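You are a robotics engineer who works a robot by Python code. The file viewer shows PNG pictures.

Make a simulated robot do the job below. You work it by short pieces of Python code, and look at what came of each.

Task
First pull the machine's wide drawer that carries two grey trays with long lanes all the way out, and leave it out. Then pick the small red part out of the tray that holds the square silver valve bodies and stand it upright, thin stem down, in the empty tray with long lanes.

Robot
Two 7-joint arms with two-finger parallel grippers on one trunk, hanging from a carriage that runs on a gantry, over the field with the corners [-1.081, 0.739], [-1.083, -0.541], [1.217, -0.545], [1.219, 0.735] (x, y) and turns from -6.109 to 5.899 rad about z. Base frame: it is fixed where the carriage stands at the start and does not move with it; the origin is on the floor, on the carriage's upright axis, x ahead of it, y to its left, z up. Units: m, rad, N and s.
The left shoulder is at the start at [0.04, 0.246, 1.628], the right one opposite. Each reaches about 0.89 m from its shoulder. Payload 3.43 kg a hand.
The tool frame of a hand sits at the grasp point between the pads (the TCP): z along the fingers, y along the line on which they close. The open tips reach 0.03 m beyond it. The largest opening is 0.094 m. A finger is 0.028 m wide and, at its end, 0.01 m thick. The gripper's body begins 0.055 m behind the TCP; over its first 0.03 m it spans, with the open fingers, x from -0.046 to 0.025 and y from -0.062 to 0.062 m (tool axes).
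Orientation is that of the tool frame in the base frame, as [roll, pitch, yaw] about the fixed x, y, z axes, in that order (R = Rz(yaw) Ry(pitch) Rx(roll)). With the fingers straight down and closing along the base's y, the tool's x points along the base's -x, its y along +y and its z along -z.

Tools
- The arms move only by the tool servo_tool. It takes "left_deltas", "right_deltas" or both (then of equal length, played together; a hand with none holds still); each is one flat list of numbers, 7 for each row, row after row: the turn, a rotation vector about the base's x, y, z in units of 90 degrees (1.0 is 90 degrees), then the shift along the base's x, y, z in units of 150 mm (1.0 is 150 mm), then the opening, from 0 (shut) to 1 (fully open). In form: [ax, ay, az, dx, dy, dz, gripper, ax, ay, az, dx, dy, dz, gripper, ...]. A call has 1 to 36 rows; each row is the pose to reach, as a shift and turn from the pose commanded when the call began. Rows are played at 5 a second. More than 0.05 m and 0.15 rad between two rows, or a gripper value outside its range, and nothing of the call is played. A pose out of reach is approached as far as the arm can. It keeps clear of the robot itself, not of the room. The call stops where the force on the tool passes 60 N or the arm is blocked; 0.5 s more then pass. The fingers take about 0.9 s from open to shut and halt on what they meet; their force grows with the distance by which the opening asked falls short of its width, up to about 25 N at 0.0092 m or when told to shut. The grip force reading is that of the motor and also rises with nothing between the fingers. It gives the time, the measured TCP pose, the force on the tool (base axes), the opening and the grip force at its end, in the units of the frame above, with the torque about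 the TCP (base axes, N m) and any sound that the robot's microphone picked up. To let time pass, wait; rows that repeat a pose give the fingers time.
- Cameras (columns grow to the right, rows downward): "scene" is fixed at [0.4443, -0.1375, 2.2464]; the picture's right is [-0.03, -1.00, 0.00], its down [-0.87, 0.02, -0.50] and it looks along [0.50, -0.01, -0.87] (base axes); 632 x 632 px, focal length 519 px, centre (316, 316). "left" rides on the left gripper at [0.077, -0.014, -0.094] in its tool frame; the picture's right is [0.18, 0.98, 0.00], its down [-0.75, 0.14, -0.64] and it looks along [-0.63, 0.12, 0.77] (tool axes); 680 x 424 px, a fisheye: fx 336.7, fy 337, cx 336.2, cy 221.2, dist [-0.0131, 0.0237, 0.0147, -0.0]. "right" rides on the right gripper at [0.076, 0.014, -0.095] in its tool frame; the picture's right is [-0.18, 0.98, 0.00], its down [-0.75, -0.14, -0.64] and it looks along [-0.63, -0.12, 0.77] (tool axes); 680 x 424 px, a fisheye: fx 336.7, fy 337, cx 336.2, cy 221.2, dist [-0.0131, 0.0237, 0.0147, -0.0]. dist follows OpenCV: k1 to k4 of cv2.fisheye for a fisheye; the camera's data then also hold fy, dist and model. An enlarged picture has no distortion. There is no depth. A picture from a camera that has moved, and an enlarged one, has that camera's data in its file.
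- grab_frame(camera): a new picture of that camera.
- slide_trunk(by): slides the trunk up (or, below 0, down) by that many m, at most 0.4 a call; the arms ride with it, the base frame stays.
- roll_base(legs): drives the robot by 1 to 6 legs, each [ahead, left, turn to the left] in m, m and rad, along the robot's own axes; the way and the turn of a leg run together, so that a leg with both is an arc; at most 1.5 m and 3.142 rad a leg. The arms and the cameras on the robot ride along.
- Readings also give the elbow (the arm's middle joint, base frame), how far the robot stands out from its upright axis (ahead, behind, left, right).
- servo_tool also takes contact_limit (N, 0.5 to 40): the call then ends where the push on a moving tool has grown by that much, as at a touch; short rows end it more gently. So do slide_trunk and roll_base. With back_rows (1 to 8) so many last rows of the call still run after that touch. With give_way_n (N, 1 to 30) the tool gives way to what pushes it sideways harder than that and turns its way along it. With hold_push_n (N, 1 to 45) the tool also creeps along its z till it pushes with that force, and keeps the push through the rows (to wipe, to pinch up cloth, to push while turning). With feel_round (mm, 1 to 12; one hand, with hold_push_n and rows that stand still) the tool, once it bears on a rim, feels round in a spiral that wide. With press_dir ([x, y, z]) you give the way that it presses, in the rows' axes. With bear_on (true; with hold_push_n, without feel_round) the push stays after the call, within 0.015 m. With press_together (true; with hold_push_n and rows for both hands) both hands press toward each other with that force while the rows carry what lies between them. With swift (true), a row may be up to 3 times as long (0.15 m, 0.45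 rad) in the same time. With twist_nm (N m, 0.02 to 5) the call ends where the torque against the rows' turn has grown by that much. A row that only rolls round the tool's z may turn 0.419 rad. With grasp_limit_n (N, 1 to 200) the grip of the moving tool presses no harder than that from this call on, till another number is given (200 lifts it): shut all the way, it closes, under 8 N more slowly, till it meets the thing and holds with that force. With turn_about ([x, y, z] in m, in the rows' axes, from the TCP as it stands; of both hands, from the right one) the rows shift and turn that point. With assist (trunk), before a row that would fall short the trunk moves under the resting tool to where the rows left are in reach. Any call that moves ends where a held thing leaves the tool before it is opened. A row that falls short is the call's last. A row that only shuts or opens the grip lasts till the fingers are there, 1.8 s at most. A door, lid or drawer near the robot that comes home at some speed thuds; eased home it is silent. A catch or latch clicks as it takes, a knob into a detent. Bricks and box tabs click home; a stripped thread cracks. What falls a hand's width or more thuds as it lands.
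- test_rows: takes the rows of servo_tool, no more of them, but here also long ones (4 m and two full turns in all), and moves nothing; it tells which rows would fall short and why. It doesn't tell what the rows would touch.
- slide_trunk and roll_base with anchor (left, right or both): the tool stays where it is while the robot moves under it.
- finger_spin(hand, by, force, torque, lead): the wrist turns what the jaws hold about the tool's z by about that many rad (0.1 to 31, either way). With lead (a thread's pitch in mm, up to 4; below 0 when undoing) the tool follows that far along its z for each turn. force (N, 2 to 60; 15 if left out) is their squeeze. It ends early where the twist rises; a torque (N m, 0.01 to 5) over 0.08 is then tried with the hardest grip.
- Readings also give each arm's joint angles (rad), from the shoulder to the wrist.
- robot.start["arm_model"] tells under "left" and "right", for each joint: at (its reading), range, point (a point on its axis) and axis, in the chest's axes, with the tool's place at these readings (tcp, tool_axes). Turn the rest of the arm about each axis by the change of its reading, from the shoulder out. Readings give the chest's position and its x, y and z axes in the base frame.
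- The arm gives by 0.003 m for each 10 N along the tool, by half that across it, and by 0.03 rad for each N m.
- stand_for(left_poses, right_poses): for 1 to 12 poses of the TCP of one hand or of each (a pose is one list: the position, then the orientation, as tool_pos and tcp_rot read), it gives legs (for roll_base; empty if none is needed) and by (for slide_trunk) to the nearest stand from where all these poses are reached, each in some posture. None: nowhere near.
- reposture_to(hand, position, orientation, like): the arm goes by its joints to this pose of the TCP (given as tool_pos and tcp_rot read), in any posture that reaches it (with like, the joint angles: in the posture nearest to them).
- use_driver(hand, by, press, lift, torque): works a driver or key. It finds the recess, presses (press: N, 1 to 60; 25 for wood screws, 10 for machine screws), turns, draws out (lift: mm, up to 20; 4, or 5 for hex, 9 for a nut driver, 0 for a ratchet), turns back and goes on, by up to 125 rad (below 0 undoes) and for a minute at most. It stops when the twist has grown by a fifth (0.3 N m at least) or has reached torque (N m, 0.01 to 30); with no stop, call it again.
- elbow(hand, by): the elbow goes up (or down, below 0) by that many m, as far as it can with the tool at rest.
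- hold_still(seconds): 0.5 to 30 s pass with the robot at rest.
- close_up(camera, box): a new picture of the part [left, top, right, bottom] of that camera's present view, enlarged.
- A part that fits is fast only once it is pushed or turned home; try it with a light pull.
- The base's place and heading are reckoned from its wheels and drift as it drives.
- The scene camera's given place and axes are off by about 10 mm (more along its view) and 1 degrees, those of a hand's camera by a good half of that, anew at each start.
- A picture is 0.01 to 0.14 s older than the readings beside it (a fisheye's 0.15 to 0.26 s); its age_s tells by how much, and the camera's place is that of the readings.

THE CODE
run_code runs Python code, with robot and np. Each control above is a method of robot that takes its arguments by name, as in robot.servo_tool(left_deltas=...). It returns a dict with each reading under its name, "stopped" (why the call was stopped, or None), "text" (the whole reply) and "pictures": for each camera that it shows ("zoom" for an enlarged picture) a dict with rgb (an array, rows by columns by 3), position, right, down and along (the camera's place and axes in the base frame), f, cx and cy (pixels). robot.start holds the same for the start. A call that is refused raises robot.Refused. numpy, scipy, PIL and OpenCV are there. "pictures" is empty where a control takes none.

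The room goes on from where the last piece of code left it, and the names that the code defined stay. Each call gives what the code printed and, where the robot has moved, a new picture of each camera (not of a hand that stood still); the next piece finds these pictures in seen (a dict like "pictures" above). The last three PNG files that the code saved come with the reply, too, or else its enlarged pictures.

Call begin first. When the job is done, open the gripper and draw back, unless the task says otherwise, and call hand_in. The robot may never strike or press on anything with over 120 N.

Request:
begin()

```text
The code runs in /workdir/runs/start0.
time_s: 0.0
left_tool_pos: [0.4531, 0.098, 1.0333]
left_tcp_rot: [-3.14, 0.0, 3.14]
left_contact_force: [-0.9, 0.0, 1.1]
left_ft_torque: [0.01, 0.01, 0.02]
left_grip_width: 0.0941
left_finger_force: 0.1
left_joint angles: [0.145, -0.063, -0.344, 1.29, 0.08, -1.449, 0.271]
left_elbow: [0.1179, 0.2131, 1.2978]
right_tool_pos: [0.386, -0.3054, 1.1311]
right_tcp_rot: [3.141, 0.002, 3.141]
right_contact_force: [-0.3, 0.1, -0.2]
right_ft_torque: [-0.01, -0.02, 0.01]
right_grip_width: 0.094
right_finger_force: 0.1
right_joint angles: [-0.12, -0.023, 0.173, 1.871, -0.009, -1.749, -0.164]
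right_elbow: [0.0295, -0.2439, 1.2854]
trunk travel left (down, up): [-0.781, 0.0]
robot x, y, heading: [-0.0004, -0.0045, -0.0]
stands out: [0.5, 0.094, 0.307, 0.368]
chest position: [0.0005, -0.0, 1.6292]
chest axes: [[1.0, 0.0, 0.0], [0.0, 1.0, 0.0], [0.0, 0.0, 1.0]]
at 0 s; pictures: scene, right, left
```

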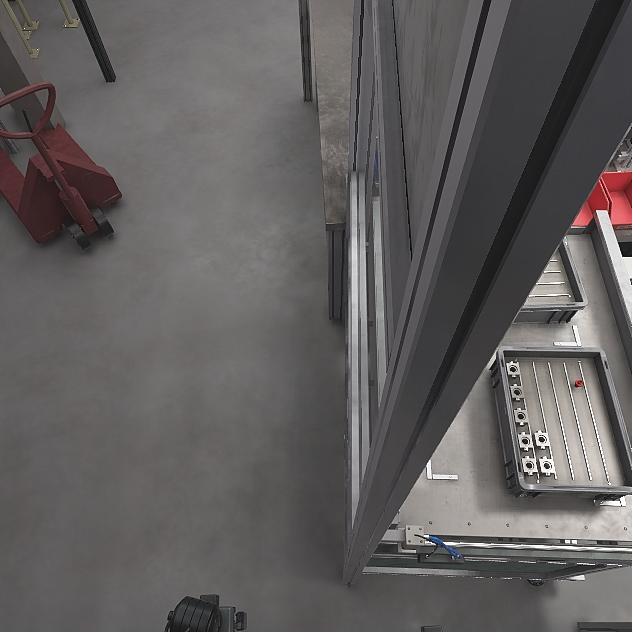

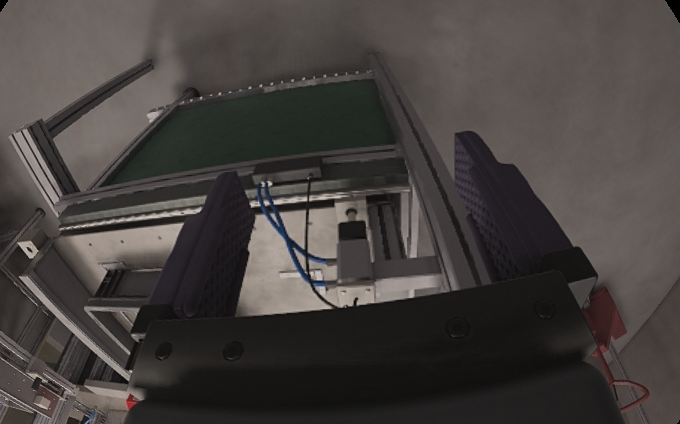

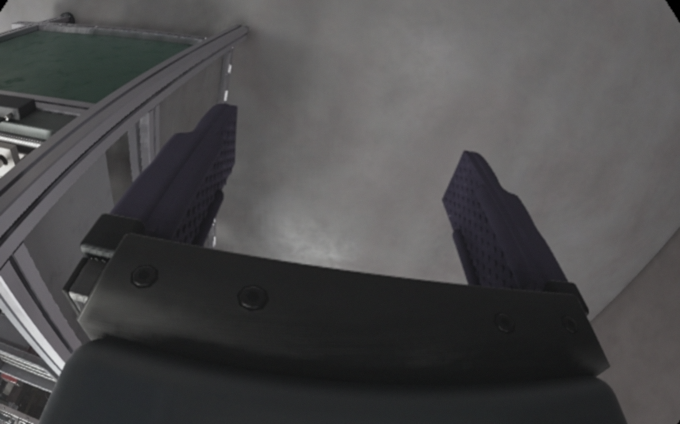

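```python
import numpy as np, cv2
from PIL import Image
print(robot.start.keys())
print(robot.start['text'])
print(robot.start['arm_model'])
for k,p in robot.start['pictures'].items():
    print(k,{a:b for a,b in p.items() if a!='rgb'})
r=robot.close_up(camera='scene',box=[340,300,632,592])
r=robot.close_up(camera='scene',box=[472,160,632,320])
r=robot.close_up(camera='scene',box=[480,340,632,510])
```

```text
dict_keys(['stopped', 'text', 'time_s', 'left_tool_pos', 'left_tcp_rot', 'left_contact_force', 'left_ft_torque', 'left_grip_width', 'left_finger_force', 'left_joint angles', 'left_elbow', 'right_tool_pos', 'right_tcp_rot', 'right_contact_force', 'right_ft_torque', 'right_grip_width', 'right_finger_force', 'right_joint angles', 'right_elbow', 'trunk travel left (down, up)', 'robot x, y, heading', 'stands out', 'chest position', 'chest axes', 'pictures', 'arm_model'])
time_s: 0.0
left_tool_pos: [0.4531, 0.098, 1.0333]
left_tcp_rot: [-3.14, 0.0, 3.14]
left_contact_force: [-0.9, 0.0, 1.1]
left_ft_torque: [0.01, 0.01, 0.02]
left_grip_width: 0.0941
left_finger_force: 0.1
left_joint angles: [0.145, -0.063, -0.344, 1.29, 0.08, -1.449, 0.271]
left_elbow: [0.1179, 0.2131, 1.2978]
right_tool_pos: [0.386, -0.3054, 1.1311]
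right_tcp_rot: [3.141, 0.002, 3.141]
right_contact_force: [-0.3, 0.1, -0.2]
right_ft_torque: [-0.01, -0.02, 0.01]
right_grip_width: 0.094
right_finger_force: 0.1
right_joint angles: [-0.12, -0.023, 0.173, 1.871, -0.009, -1.749, -0.164]
right_elbow: [0.0295, -0.2439, 1.2854]
trunk travel left (down, up): [-0.781, 0.0]
robot x, y, heading: [-0.0004, -0.0045, -0.0]
stands out: [0.5, 0.094, 0.307, 0.368]
chest position: [0.0005, -0.0, 1.6292]
chest axes: [[1.0, 0.0, 0.0], [0.0, 1.0, 0.0], [0.0, 0.0, 1.0]]
{'left': {'at': [0.14521, -0.06301, -0.34435, 1.29015, 0.08046, -1.44775, 0.27], 'range': [[-1.15192, 2.96706], [-0.40143, 2.56563], [-2.56563, 2.56563], [0.03491, 2.51327], [-1.46608, 1.46608], [-2.00713, 2.00713], [-3.00197, 3.00197]], 'point': [[0.04, 0.1732, 0.0], [0.04, 0.2462, 0.0], [0.0547, 0.2398, -0.1004], [0.118, 0.2143, -0.3296], [0.3781, 0.1187, -0.3953], [0.4528, 0.0981, -0.4049], [0.4528, 0.0981, -0.4599]], 'axis': [[0.0, -1.0, 0.0], [0.9895, 0.0, 0.1447], [-0.1444, 0.063, 0.9875], [-0.3426, -0.9394, 0.0098], [0.1183, -0.0328, 0.9924], [-0.2667, -0.9638, 0.0], [0.0001, 0.0, 1.0]], 'slides': [False, False, False, False, False, False, False], 'tcp': [0.4528, 0.0981, -0.5949], 'tool_axes': [[-1.0, -0.0001, 0.0001], [-0.0001, 1.0, 0.0], [-0.0001, 0.0, -1.0]]}, 'right': {'at': [-0.12095, -0.02286, 0.17209, 1.87169, -0.00925, -1.74865, -0.16458], 'range': [[-1.15192, 2.96706], [-0.40143, 2.56563], [-2.56563, 2.56563], [0.03491, 2.51327], [-1.46608, 1.46608], [-2.00713, 2.00713], [-3.00197, 3.00197]], 'point': [[0.04, -0.1732, 0.0], [0.04, -0.2462, 0.0], [0.0277, -0.2439, -0.1009], [0.0297, -0.2438, -0.3401], [0.3095, -0.2929, -0.3207], [0.3854, -0.3055, -0.3069], [0.3854, -0.3055, -0.3619]], 'axis': [[0.0, -1.0, 0.0], [-0.9927, 0.0, 0.1206], [-0.1206, 0.0228, -0.9924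], [-0.1727, -0.985, -0.0016], [0.1746, -0.029, -0.9842], [-0.1637, -0.9865, 0.0], [0.0001, 0.0, -1.0]], 'slides': [False, False, False, False, False, False, False], 'tcp': [0.3855, -0.3055, -0.4969], 'tool_axes': [[-1.0, 0.0, -0.0001], [0.0, 1.0, 0.0], [0.0001, 0.0, -1.0]]}}
scene {'position': array([ 0.4443, -0.1375,  2.2464]), 'right': array([-0.0265, -0.9997,  0.    ]), 'down': array([-0.868 ,  0.023 , -0.4961]), 'along': array([ 0.4959, -0.0131, -0.8683]), 'f': 518.7, 'cx': 316.0, 'cy': 316.0, 'age_s': 0.104}
right {'position': array([ 0.3094, -0.2928,  1.2274]), 'right': array([ 1.838e-01,  9.830e-01, -2.000e-04]), 'down': array([ 0.7541, -0.1408,  0.6415]), 'along': array([ 0.6305, -0.118 , -0.7671]), 'f': 336.7, 'cx': 336.2, 'cy': 221.2, 'fy': 337.0, 'dist': array([-0.0131,  0.0237,  0.0147, -0.    ]), 'model': 'fisheye', 'age_s': 0.206}
left {'position': array([0.3758, 0.0838, 1.1281]), 'right': array([-1.843e-01,  9.829e-01, -7.000e-04]), 'down': array([0.7535, 0.1417, 0.642 ]), 'along': array([ 0.6311,  0.1179, -0.7667]), 'f': 336.7, 'cx': 336.2, 'cy': 221.2, 'fy': 337.0, 'dist': array([-0.0131,  0.0237,  0.0147, -0.    ]), 'model': 'fisheye', 'age_s': 0.223}
at 0 s; pictures: 002_zoom.png, 003_zoom.png, 004_zoom.png
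```

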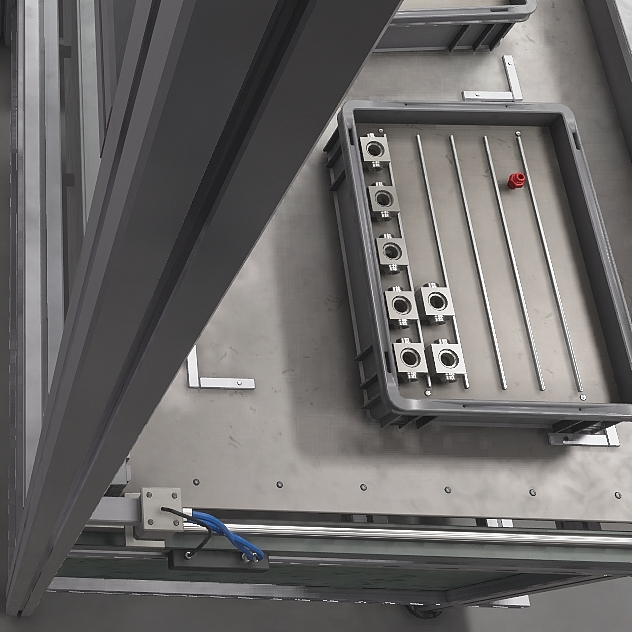

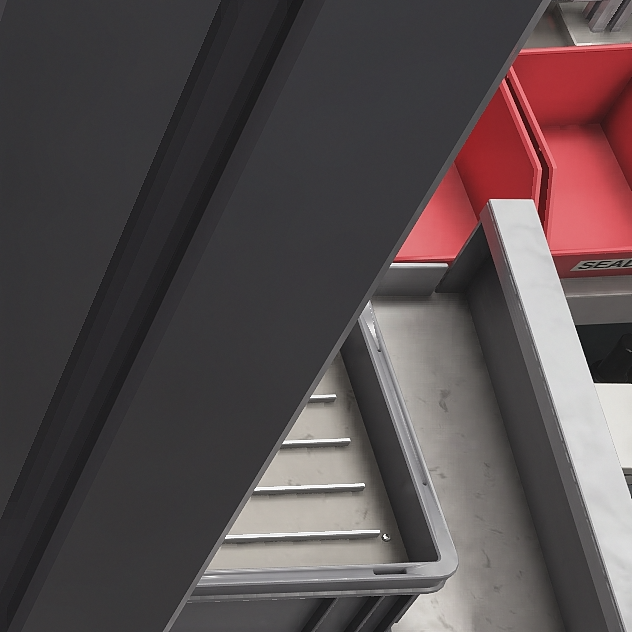

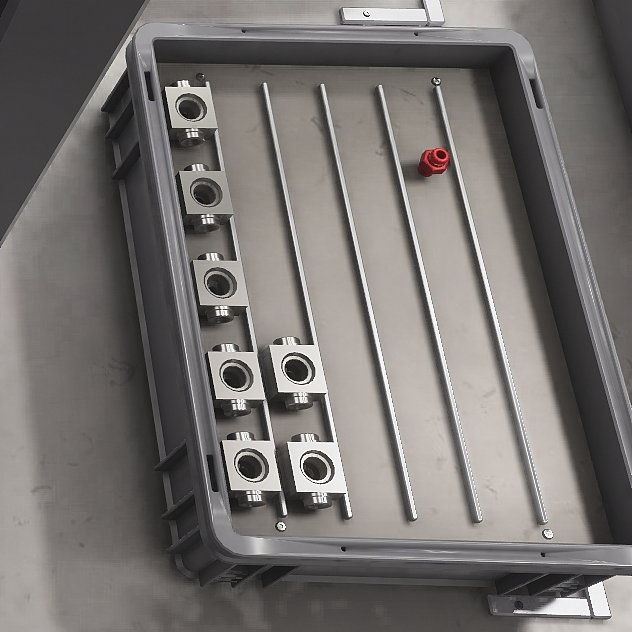

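```python
def brief(r):
    for k in ['stopped','time_s','left_tool_pos','left_tcp_rot','left_contact_force','left_grip_width','left_finger_force','right_tool_pos','right_tcp_rot','right_contact_force','right_grip_width','right_finger_force','robot x, y, heading','chest position','stands out']:
        if k in r: print(k, r[k])
r=robot.roll_base(legs=[[0,0.65,0]])
print(r['text'])
r=robot.roll_base(legs=[[0.5,0,0],[0,0,-0.9]])
print(r['text'])
```

```text
time_s: 3.5
left_tool_pos: [0.4548, 0.7436, 1.0329]
left_tcp_rot: [3.141, 0.002, 3.137]
left_contact_force: [-0.7, -0.6, 0.1]
left_ft_torque: [-0.02, 0.0, 0.03]
left_grip_width: 0.0941
left_finger_force: 0.2
left_joint angles: [0.145, -0.063, -0.344, 1.29, 0.08, -1.447, 0.269]
left_elbow: [0.1196, 0.8571, 1.2986]
right_tool_pos: [0.3861, 0.3421, 1.1308]
right_tcp_rot: [-3.142, 0.0, 3.137]
right_contact_force: [-0.3, 0.6, 0.0]
right_ft_torque: [0.02, -0.02, 0.01]
right_grip_width: 0.094
right_finger_force: 0.0
right_joint angles: [-0.12, -0.023, 0.171, 1.871, -0.009, -1.749, -0.164]
right_elbow: [0.0296, 0.4039, 1.2891]
trunk travel left (down, up): [-0.781, 0.0]
robot x, y, heading: [0.0038, 0.65, -0.003]
stands out: [0.5, 0.094, 0.307, 0.367]
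chest position: [0.0006, 0.6468, 1.6284]
chest axes: [[1.0, -0.0031, 0.0], [0.0031, 1.0, 0.0005], [0.0, -0.0005, 1.0]]
time_s: 8.8
left_tool_pos: [0.8541, 0.35, 1.0326]
left_tcp_rot: [-3.14, 0.001, 2.237]
left_contact_force: [0.0, -0.4, 0.2]
left_ft_torque: [0.01, 0.01, -0.02]
left_grip_width: 0.0941
left_finger_force: 0.1
left_joint angles: [0.145, -0.063, -0.344, 1.29, 0.08, -1.449, 0.271]
left_elbow: [0.7379, 0.684, 1.2973]
right_tool_pos: [0.4956, 0.1539, 1.131]
right_tcp_rot: [-3.141, 0.0, 2.235]
right_contact_force: [-0.6, -0.3, -0.1]
right_ft_torque: [-0.03, 0.01, -0.04]
right_grip_width: 0.094
right_finger_force: 0.1
right_joint angles: [-0.12, -0.023, 0.173, 1.873, -0.009, -1.749, -0.164]
right_elbow: [0.3245, 0.4703, 1.2868]
trunk travel left (down, up): [-0.781, 0.0]
robot x, y, heading: [0.4969, 0.6473, -0.904]
stands out: [0.5, 0.094, 0.307, 0.367]
chest position: [0.4981, 0.6456, 1.6278]
chest axes: [[0.6176, -0.7865, 0.0], [0.7865, 0.6176, 0.0001], [-0.0001, -0.0001, 1.0]]
at 9 s; pictures: scene, right, left
```

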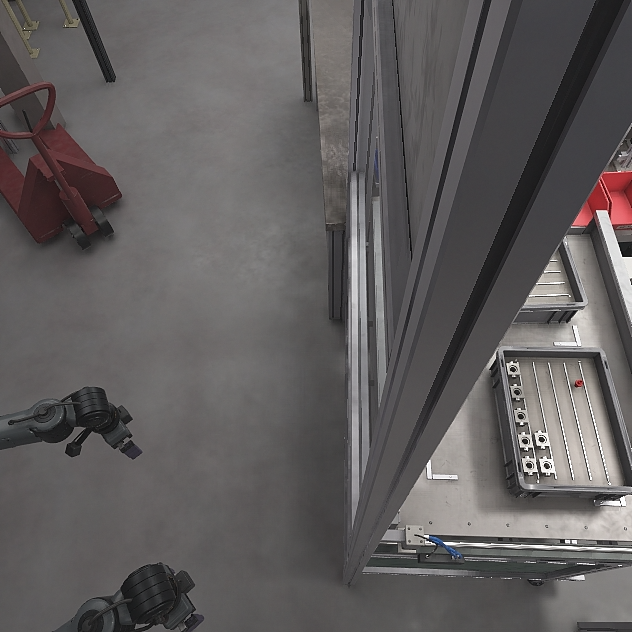

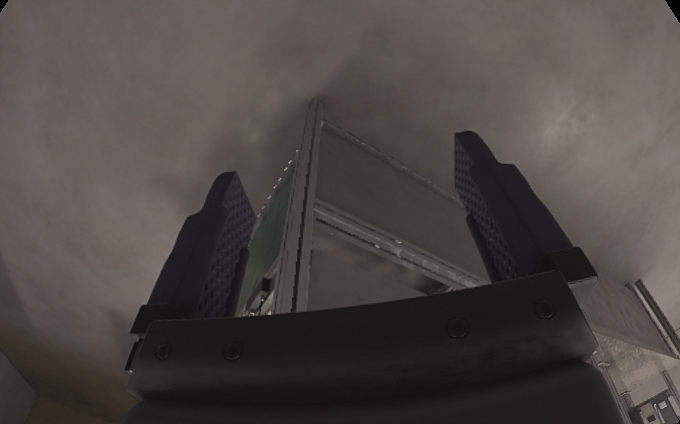

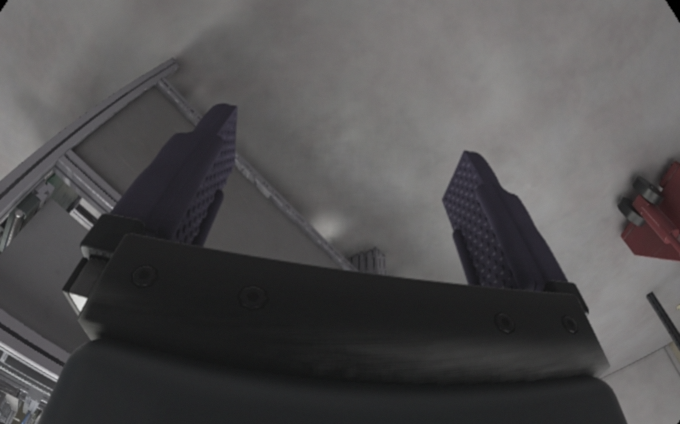

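```python
from scipy.spatial.transform import Rotation as Rot
S={}
def upd(r):
    for k,v in r.items():
        if k not in('pictures','text'): S[k]=v
    return r
def pose(h):
    return np.array(S[h+'_tool_pos'],float), Rot.from_euler('xyz',S[h+'_tcp_rot'])
G={'left':1.0,'right':1.0}
def mkrows(h,pos=None,R=None,grip=None,step=0.03,rstep=0.1,n=None,hold=0):
    p0,R0=pose(h)
    dp=np.zeros(3) if pos is None else np.array(pos,float)-p0
    rv=np.zeros(3) if R is None else (R*R0.inv()).as_rotvec()
    if n is None: n=max(1,int(np.ceil(max(np.linalg.norm(dp)/step,np.linalg.norm(rv)/rstep))))
    g=G[h] if grip is None else grip
    rows=[]
    for i in list(range(1,n+1))+[n]*hold:
        s=i/n
        rows+= list(rv*s/(np.pi/2))+list(dp*s/0.15)+[g]
    return [float(x) for x in rows]
def go(h,pos=None,R=None,grip=None,step=0.03,rstep=0.1,n=None,hold=0,**kw):
    rows=mkrows(h,pos,R,grip,step,rstep,n,hold)
    if grip is not None: G[h]=grip
    r=upd(robot.servo_tool(**{h+'_deltas':rows},**kw))
    print(h,'stopped',r['stopped'],'pos',r[h+'_tool_pos'],'rot',r[h+'_tcp_rot'],'F',r[h+'_contact_force'],'w',r[h+'_grip_width'],r[h+'_finger_force'])
    return r
def tst(h,pos=None,R=None,n=8):
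    rows=mkrows(h,pos,R,n=n)
    r=robot.test_rows(**{h+'_deltas':rows})
    print(r['text'])
    return r
def axesR(z,x):
    z=np.array(z,float);z/=np.linalg.norm(z)
    x=np.array(x,float);x=x-z*(x@z);x/=np.linalg.norm(x)
    return Rot.from_matrix(np.c_[x,np.cross(z,x),z])
def ray(p,u,v):
    x=(u-p['cx'])/p['f'];y=(v-p['cy'])/p.get('fy',p['f'])
    if p.get('model')=='fisheye':
        td=np.hypot(x,y);k=p['dist'];t=td
        for _ in range(20):
            t=td/(1+k[0]*t**2+k[1]*t**4+k[2]*t**6+k[3]*t**8)
        s=np.sin(t)/td if td>1e-9 else 1
        d=np.array(p['right'])*x*s+np.array(p['down'])*y*s+np.array(p['along'])*np.cos(t)
    else:
        d=np.array(p['right'])*x+np.array(p['down'])*y+np.array(p['along'])
    return np.array(p['position'],float),d/np.linalg.norm(d)
def proj(p,X):
    d=np.array(X,float)-p['position']
    x,y,z=d@p['right'],d@p['down'],d@p['along']
    if p.get('model')=='fisheye':
        rr=np.hypot(x,y);t=np.arctan2(rr,z);k=p['dist']
        td=t*(1+k[0]*t**2+k[1]*t**4+k[2]*t**6+k[3]*t**8)
        return np.array([p['cx']+p['f']*td*x/rr,p['cy']+p['fy']*td*y/rr])
    return np.array([p['cx']+p['f']*x/z,p['cy']+p.get('fy',p['f'])*y/z])
def hit(p,u,v,val,ax=2):
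    o,d=ray(p,u,v);return o+d*(val-o[ax])/d[ax]
def tri(*obs):
    A=np.zeros((3,3));b=np.zeros(3);L=[]
    for p,u,v in obs:
        o,d=ray(p,u,v);M=np.eye(3)-np.outer(d,d);A+=M;b+=M@o;L.append((o,M))
    X=np.linalg.solve(A,b)
    return X,[round(float(np.linalg.norm(M@(X-o))),4) for o,M in L]
P={}
def snap(cam,name):
    p=robot.grab_frame(camera=cam)['pictures'][cam];P[name]=p;return p
def save(p,fn,rot=False,scale=1,gamma=1.0):
    im=np.array(p['rgb'])
    if gamma!=1: im=(255*(im/255.)**gamma).astype(np.uint8)
    if rot: im=im[::-1,::-1]
    im=Image.fromarray(np.ascontiguousarray(im))
    if scale!=1: im=im.resize((int(im.width*scale),int(im.height*scale)),Image.LANCZOS)
    im.save(fn)
np.set_printoptions(precision=4,suppress=True)
r=upd(robot.roll_base(legs=[[0,0,-np.pi/2+0.904],[-0.05,0.6,0]]))
print(r['text'])
a=np.radians(50)
Rl=axesR([0,-np.sin(a),-np.cos(a)],[0,1,0])
for h in ('left','right'):
    p,_=pose(h)
    go(h,[p[0],0.28,1.2],Rl)
for h in ('left','right'):
    save(snap(h,h+'1'),h+'1.png',rot=True,scale=1.5,gamma=0.7)
```

```text
time_s: 14.0
left_tool_pos: [1.187, 0.2375, 1.0325]
left_tcp_rot: [-3.14, -0.001, 1.564]
left_contact_force: [0.4, 0.6, -0.4]
left_ft_torque: [0.03, -0.03, -0.01]
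left_grip_width: 0.0941
left_finger_force: 0.0
left_joint angles: [0.145, -0.063, -0.344, 1.29, 0.08, -1.447, 0.271]
left_elbow: [1.3058, 0.5723, 1.2989]
right_tool_pos: [0.7816, 0.3094, 1.1322]
right_tcp_rot: [-3.141, 0.0, 1.564]
right_contact_force: [-0.1, -0.3, 0.2]
right_ft_torque: [0.0, 0.03, -0.02]
right_grip_width: 0.094
right_finger_force: 0.2
right_joint angles: [-0.12, -0.023, 0.173, 1.871, -0.009, -1.749, -0.164]
right_elbow: [0.8465, 0.6621, 1.2884]
trunk travel left (down, up): [-0.781, 0.0]
robot x, y, heading: [1.0871, 0.6923, -1.575]
stands out: [0.5, 0.094, 0.307, 0.368]
chest position: [1.0909, 0.6916, 1.6276]
chest axes: [[-0.0068, -1.0, -0.0001], [1.0, -0.0068, -0.0003], [0.0003, -0.0001, 1.0]]
left stopped None pos [1.188, 0.2809, 1.2001] rot [3.139, 0.877, 1.568] F [-0.2, -0.2, 0.6] w 0.0941 0.0
right stopped None pos [0.7828, 0.2799, 1.2006] rot [-3.134, 0.873, 1.571] F [0.7, -0.9, 0.2] w 0.094 0.1
at 19 s; pictures: scene, right, left, left1.png, right1.png
```

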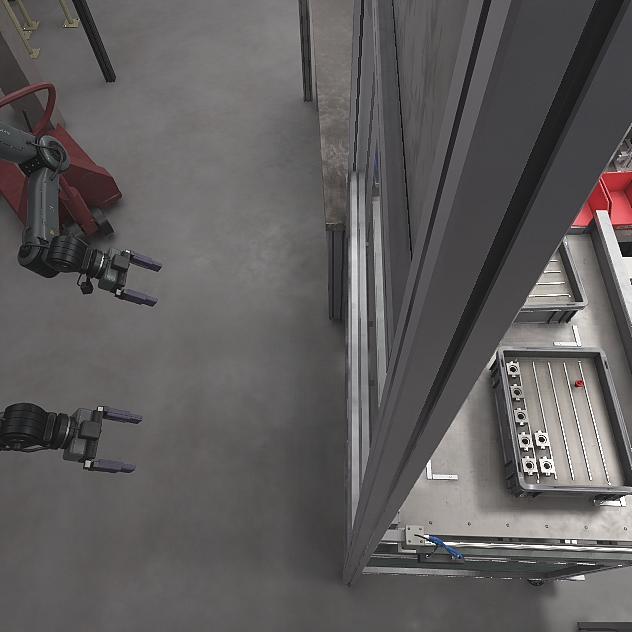

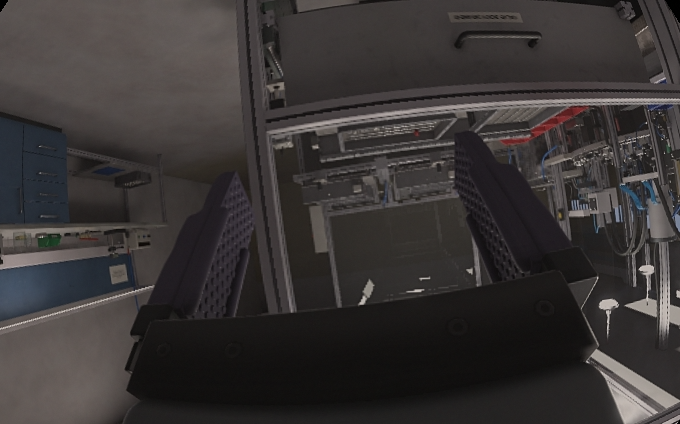

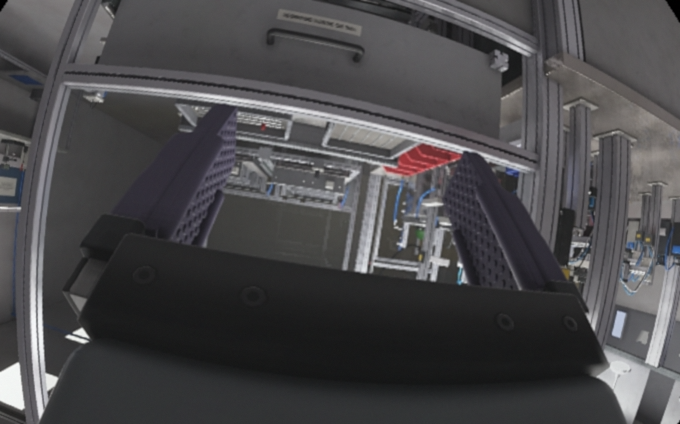

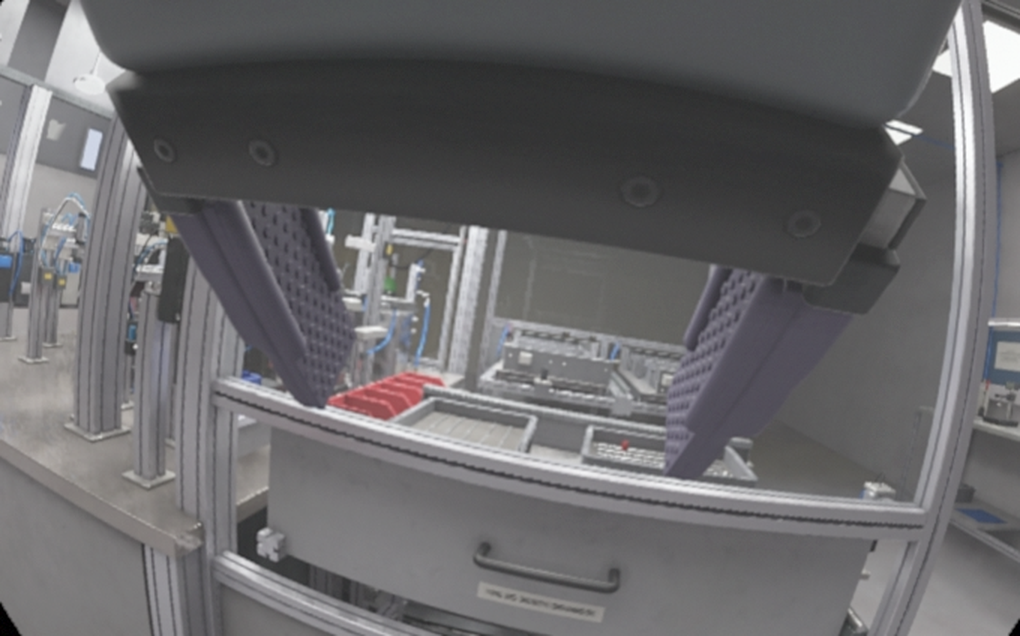

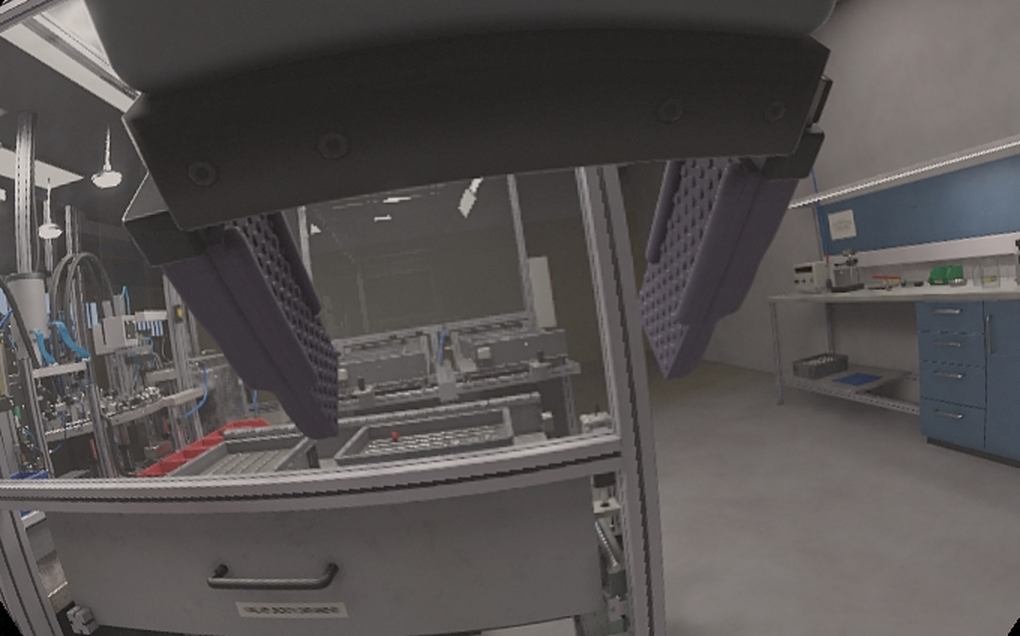

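```python
zl=robot.close_up(camera='left',box=[245,0,385,88])['pictures']['zoom'];P['zl1']=zl
zr=robot.close_up(camera='right',box=[430,0,570,88])['pictures']['zoom'];P['zr1']=zr
print({a:b for a,b in zl.items() if a!='rgb'},zl['rgb'].shape)
print({a:b for a,b in zr.items() if a!='rgb'})
save(zl,'a.png',gamma=0.6);save(zr,'b.png',gamma=0.6)
print(tri((P['left1'],270,33),(P['right1'],460,36)))
print(tri((P['left1'],359,48),(P['right1'],538,36)))
```

```text
{'position': array([1.1718, 0.4015, 1.2026]), 'right': array([ 0.983 ,  0.1183, -0.1405]), 'down': array([0.14  , 0.0133, 0.9901]), 'along': array([ 0.1189, -0.9929, -0.0035]), 'f': 1362.6, 'cx': 446.1, 'cy': 1165.3, 'age_s': 0.22} (680, 680, 3)
{'position': array([0.7987, 0.4011, 1.2043]), 'right': array([ 0.9831, -0.1232,  0.1356]), 'down': array([-0.1356,  0.0082,  0.9907]), 'along': array([-0.1231, -0.9923, -0.0087]), 'f': 983.9, 'cx': -298.1, 'cy': 1013.5, 'age_s': 0.202}
(array([ 1.0486, -0.2679,  0.8198]), [0.0074, 0.0074])
(array([ 1.2467, -0.2634,  0.8268]), [0.0084, 0.0084])
at 19 s; pictures: a.png, b.png
```

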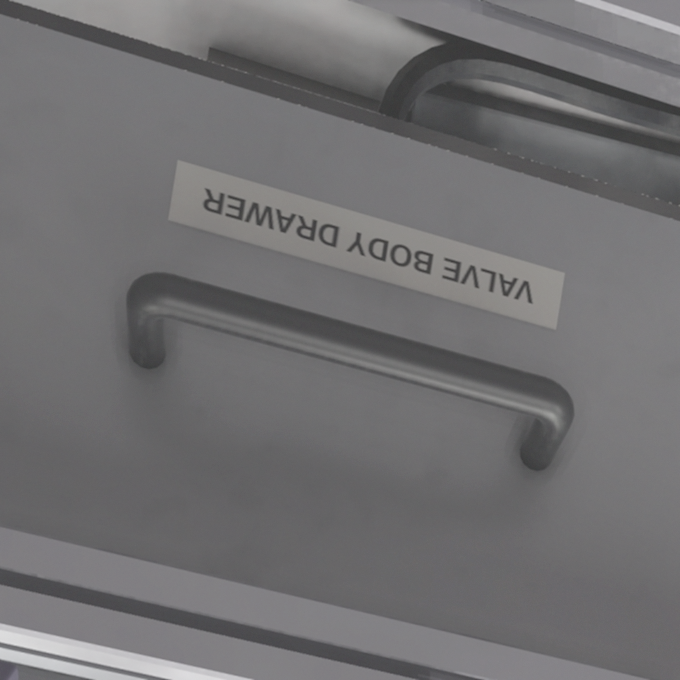

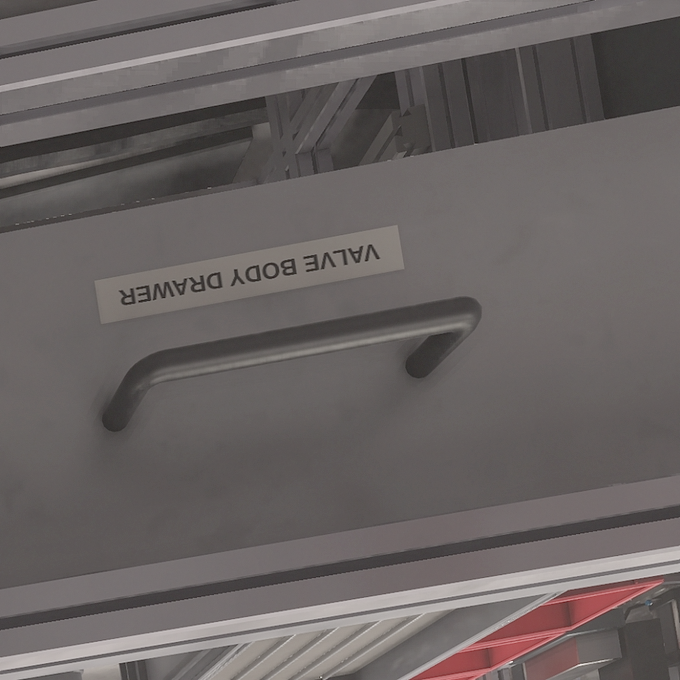

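```python
zl,zr=P['zl1'],P['zr1']
for n,a,b in [('footA',(147,352),(115,418)),('footB',(536,455),(418,365)),('lab1',(178,160),(95,281)),('lab2',(565,273),(398,225)),('lab3',(168,220),(101,323)),('lab4',(556,330),(404,268)),('cornerA',(148,290),(150,365)),('cornerB',(555,398),(465,313))]:
    print(n,tri((zl,*a),(zr,*b)))
print(robot.start['arm_model']['left']['range'])
print(S['left_joint angles'],S['right_joint angles'])
```

```text
footA (array([ 1.0489, -0.3001,  0.8266]), [0.008, 0.008])
footB (array([ 1.2517, -0.3185,  0.8253]), [0.0058, 0.0058])
lab1 (array([ 1.0501, -0.3034,  0.7282]), [0.009, 0.009])
lab2 (array([ 1.2534, -0.3199,  0.7272]), [0.0066, 0.0066])
lab3 (array([ 1.0496, -0.3024,  0.7588]), [0.0084, 0.0084])
lab4 (array([ 1.253 , -0.32  ,  0.7574]), [0.0061, 0.0061])
cornerA (array([ 1.0548, -0.2465,  0.8272]), [0.0074, 0.0074])
cornerB (array([ 1.2513, -0.2677,  0.8241]), [0.0069, 0.0069])
[[-1.15192, 2.96706], [-0.40143, 2.56563], [-2.56563, 2.56563], [0.03491, 2.51327], [-1.46608, 1.46608], [-2.00713, 2.00713], [-3.00197, 3.00197]]
[0.375, 0.524, -1.504, 1.997, 1.333, -1.089, 0.208] [-0.435, -0.141, 0.337, 2.15, -0.419, -0.805, 0.08]
at 19 s; pictures: none, as the robot has not moved
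```

```python
def P6(p,R): return [float(x) for x in list(p)+list(R.as_euler('xyz'))]
for sx in (1,-1):
    for tilt in (0,15):
        t=np.radians(tilt)
        Rg=axesR([0,-np.cos(t),-np.sin(t)],[sx,0,0])
        r=robot.stand_for(left_poses=[P6([1.15,y,0.826],Rg) for y in (-0.255,-0.1,0.1,0.3)])
        print(sx,tilt,r['text'])
```

```text
1 0 legs: [[0.3, 0.0, 0.0]]
by: -0.5
1 15 legs: [[0.3, -0.075, 0.0]]
by: -0.4
-1 0 legs: [[0.3, 0.0, 0.0]]
by: -0.5
-1 15 legs: [[0.3, -0.075, 0.0]]
by: -0.4
at 19 s; pictures: scene
```

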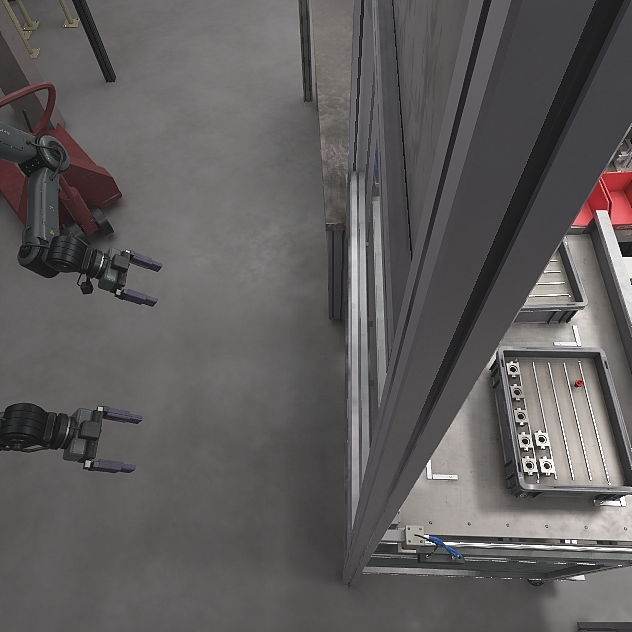

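```python
a=np.radians(65)
go('right',[0.70,0.27,1.47],axesR([0,-np.sin(a),-np.cos(a)],[0,1,0]))
print(S['right_joint angles'],S['right_elbow'])
r=upd(robot.slide_trunk(by=-0.33));print(r['text'])
t=np.radians(15)
for sx in (1,-1):
    Rg=axesR([0,-np.cos(t),-np.sin(t)],[sx,0,0])
    tst('left',[1.30,0.15,0.85],Rg,n=16)
```

```text
right stopped None pos [0.7008, 0.2676, 1.4688] rot [3.138, 1.136, 1.571] F [0.7, -0.6, -0.1] w 0.094 0.1
[-0.086, 0.48, 0.75, 2.51, -1.445, -0.693, 1.501] [0.6689, 0.6558, 1.3357]
time_s: 26.2
left_tool_pos: [1.1878, 0.2812, 0.8722]
left_tcp_rot: [3.137, 0.874, 1.567]
left_contact_force: [0.2, -0.9, -0.4]
left_ft_torque: [0.03, 0.01, 0.01]
left_grip_width: 0.0941
left_finger_force: 0.0
left_joint angles: [0.374, 0.525, -1.504, 1.993, 1.326, -1.086, 0.216]
left_elbow: [1.4799, 0.5357, 1.0163]
right_tool_pos: [0.7012, 0.2669, 1.1389]
right_tcp_rot: [3.138, 1.136, 1.571]
right_contact_force: [-0.1, 0.7, 0.0]
right_ft_torque: [0.0, 0.01, -0.02]
right_grip_width: 0.094
right_finger_force: 0.1
right_joint angles: [-0.084, 0.464, 0.754, 2.508, -1.449, -0.695, 1.487]
right_elbow: [0.6744, 0.6559, 1.0043]
trunk travel left (down, up): [-0.451, 0.33]
robot x, y, heading: [1.0876, 0.6923, -1.575]
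stands out: [0.46, 0.094, 0.453, 0.5]
chest position: [1.0918, 0.6916, 1.2994]
chest axes: [[-0.0067, -1.0, -0.0001], [1.0, -0.0067, 0.0003], [-0.0003, -0.0001, 1.0]]
every row is in reach
every row is in reach
at 26 s; pictures: scene, right, left
```

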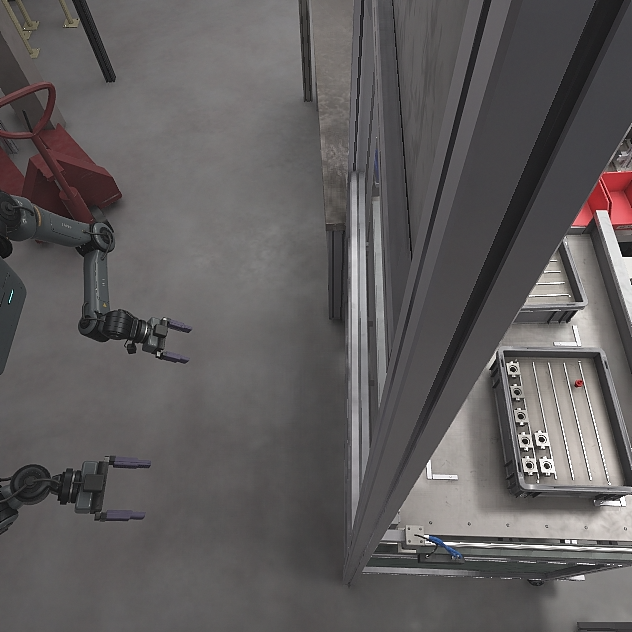

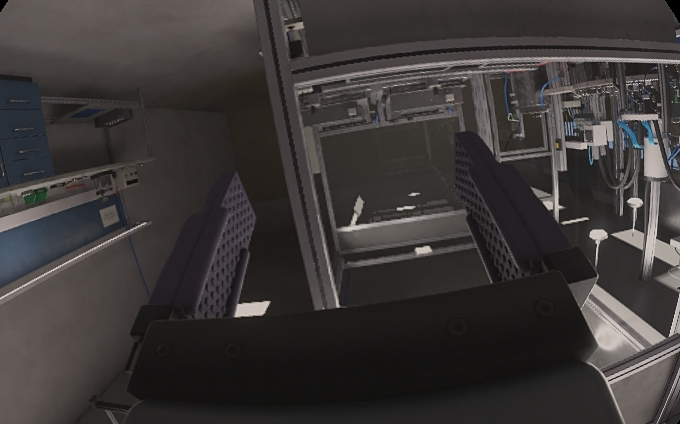

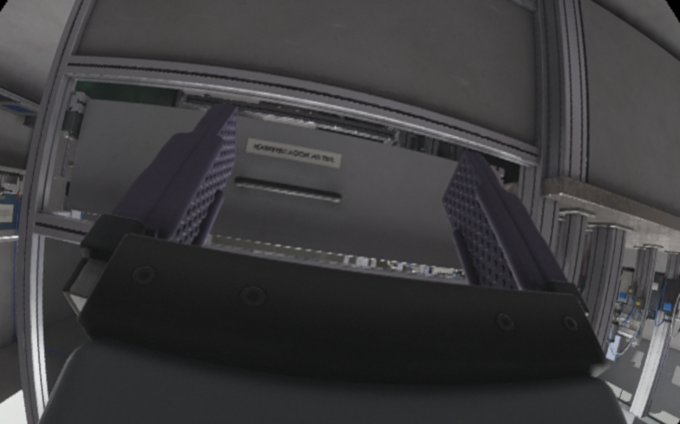

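```python
P['zl2']=robot.close_up(camera='left',box=[218,120,358,230])['pictures']['zoom']
r=upd(robot.roll_base(legs=[[0.30,-0.10,0]]));brief(r)
go('left',[1.15,-0.08,0.88],axesR([0,-np.sin(0.8),-np.cos(0.8)],[0,1,0]))
snap('left','l3')
save(P['zl2'],'a.png',gamma=0.6);save(P['l3'],'b.png',gamma=0.6,scale=2)
```

```text
stopped None
time_s 28.7
left_tool_pos [1.0867, -0.0183, 0.8707]
left_tcp_rot [3.14, 0.876, 1.57]
left_contact_force [-0.2, -0.3, 0.1]
left_grip_width 0.0941
left_finger_force 0.0
right_tool_pos [0.6009, -0.0311, 1.1375]
right_tcp_rot [3.138, 1.136, 1.571]
right_contact_force [-0.8, 0.1, -0.2]
right_grip_width 0.094
right_finger_force 0.1
robot x, y, heading [0.9923, 0.3938, -1.577]
chest position [0.991, 0.3925, 1.3004]
stands out [0.461, 0.094, 0.453, 0.5]
left stopped None pos [1.1489, -0.0815, 0.8796] rot [-3.14, 0.8, 1.57] F [0.7, -0.5, -0.6] w 0.0941 0.0
at 30 s; pictures: scene, right, left, a.png, b.png
```

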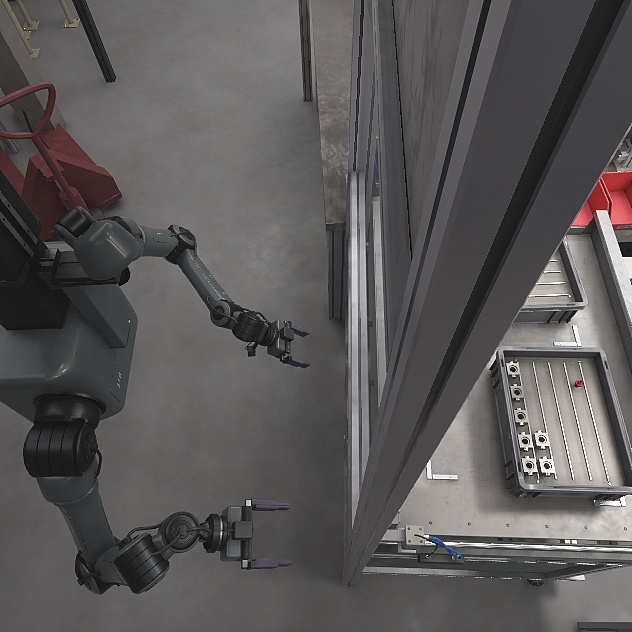

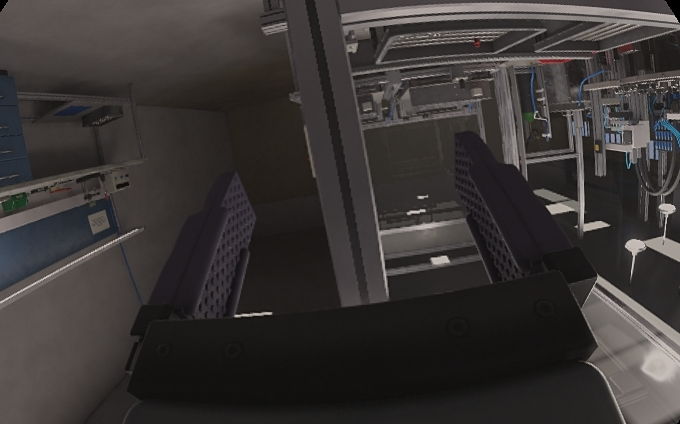

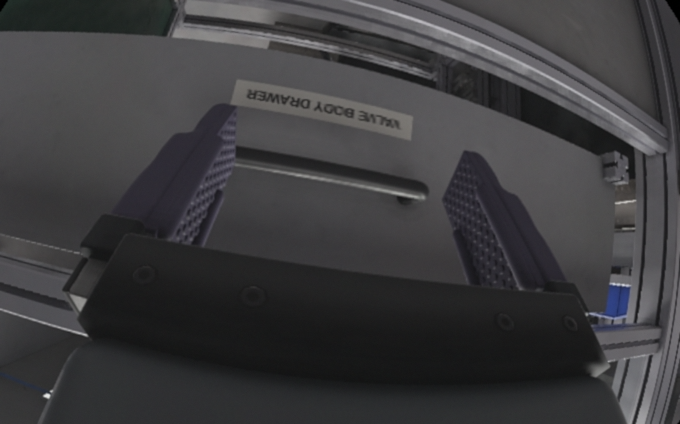

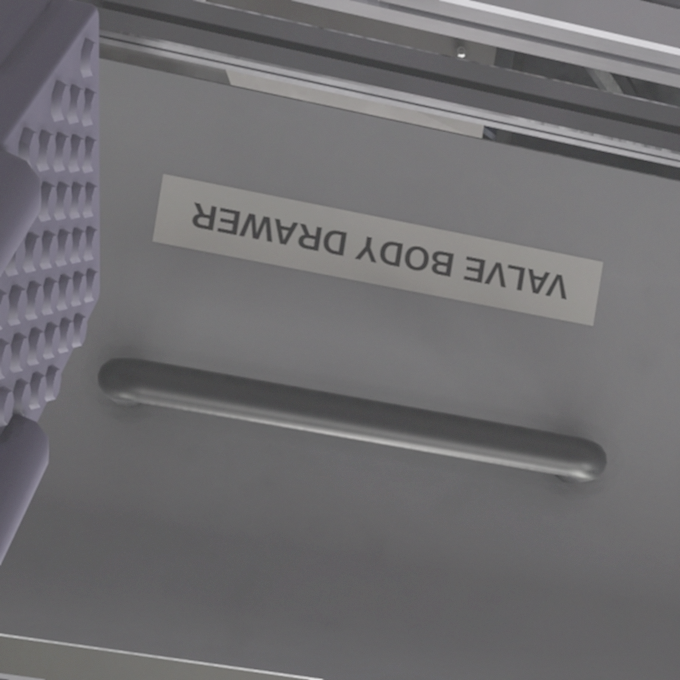

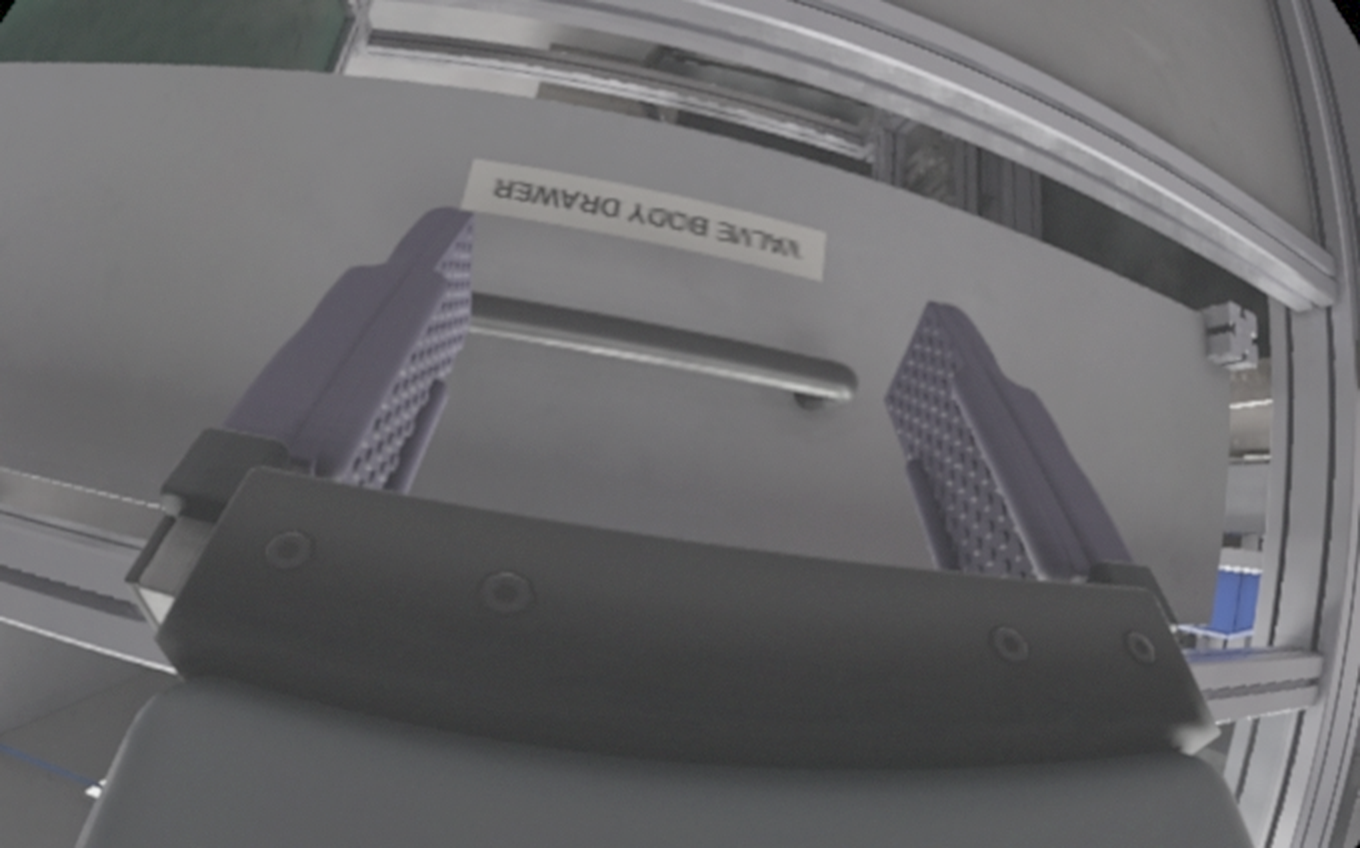

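```python
Rv=axesR([0,-np.sin(0.55),-np.cos(0.55)],[0,1,0])
def zoom_at(cam,X,half,name):
    p=snap(cam,name+'_full');u,v=proj(p,X)
    H,W=p['rgb'].shape[:2]
    u=float(np.clip(u,half,W-half));v=float(np.clip(v,half,H-half))
    z=robot.close_up(camera=cam,box=[int(u-half),int(v-half),int(u+half),int(v+half)])['pictures']['zoom'];P[name]=z
    return z
go('left',[1.17,-0.09,0.80],Rv)
zoom_at('left',[1.15,-0.28,0.80],120,'h1')
go('left',[1.17,-0.09,0.97],Rv)
zoom_at('left',[1.15,-0.28,0.80],120,'h2')
save(P['h1'],'a.png',gamma=0.6);save(P['h2'],'b.png',gamma=0.6)
```

```text
left stopped None pos [1.1703, -0.0883, 0.7995] rot [-3.138, 0.555, 1.568] F [-0.5, 0.1, 0.5] w 0.0941 0.2
left stopped None pos [1.1699, -0.0896, 0.9711] rot [3.139, 0.55, 1.571] F [0.9, 0.9, -0.7] w 0.0941 0.1
at 32 s; pictures: scene, left, a.png, b.png
```

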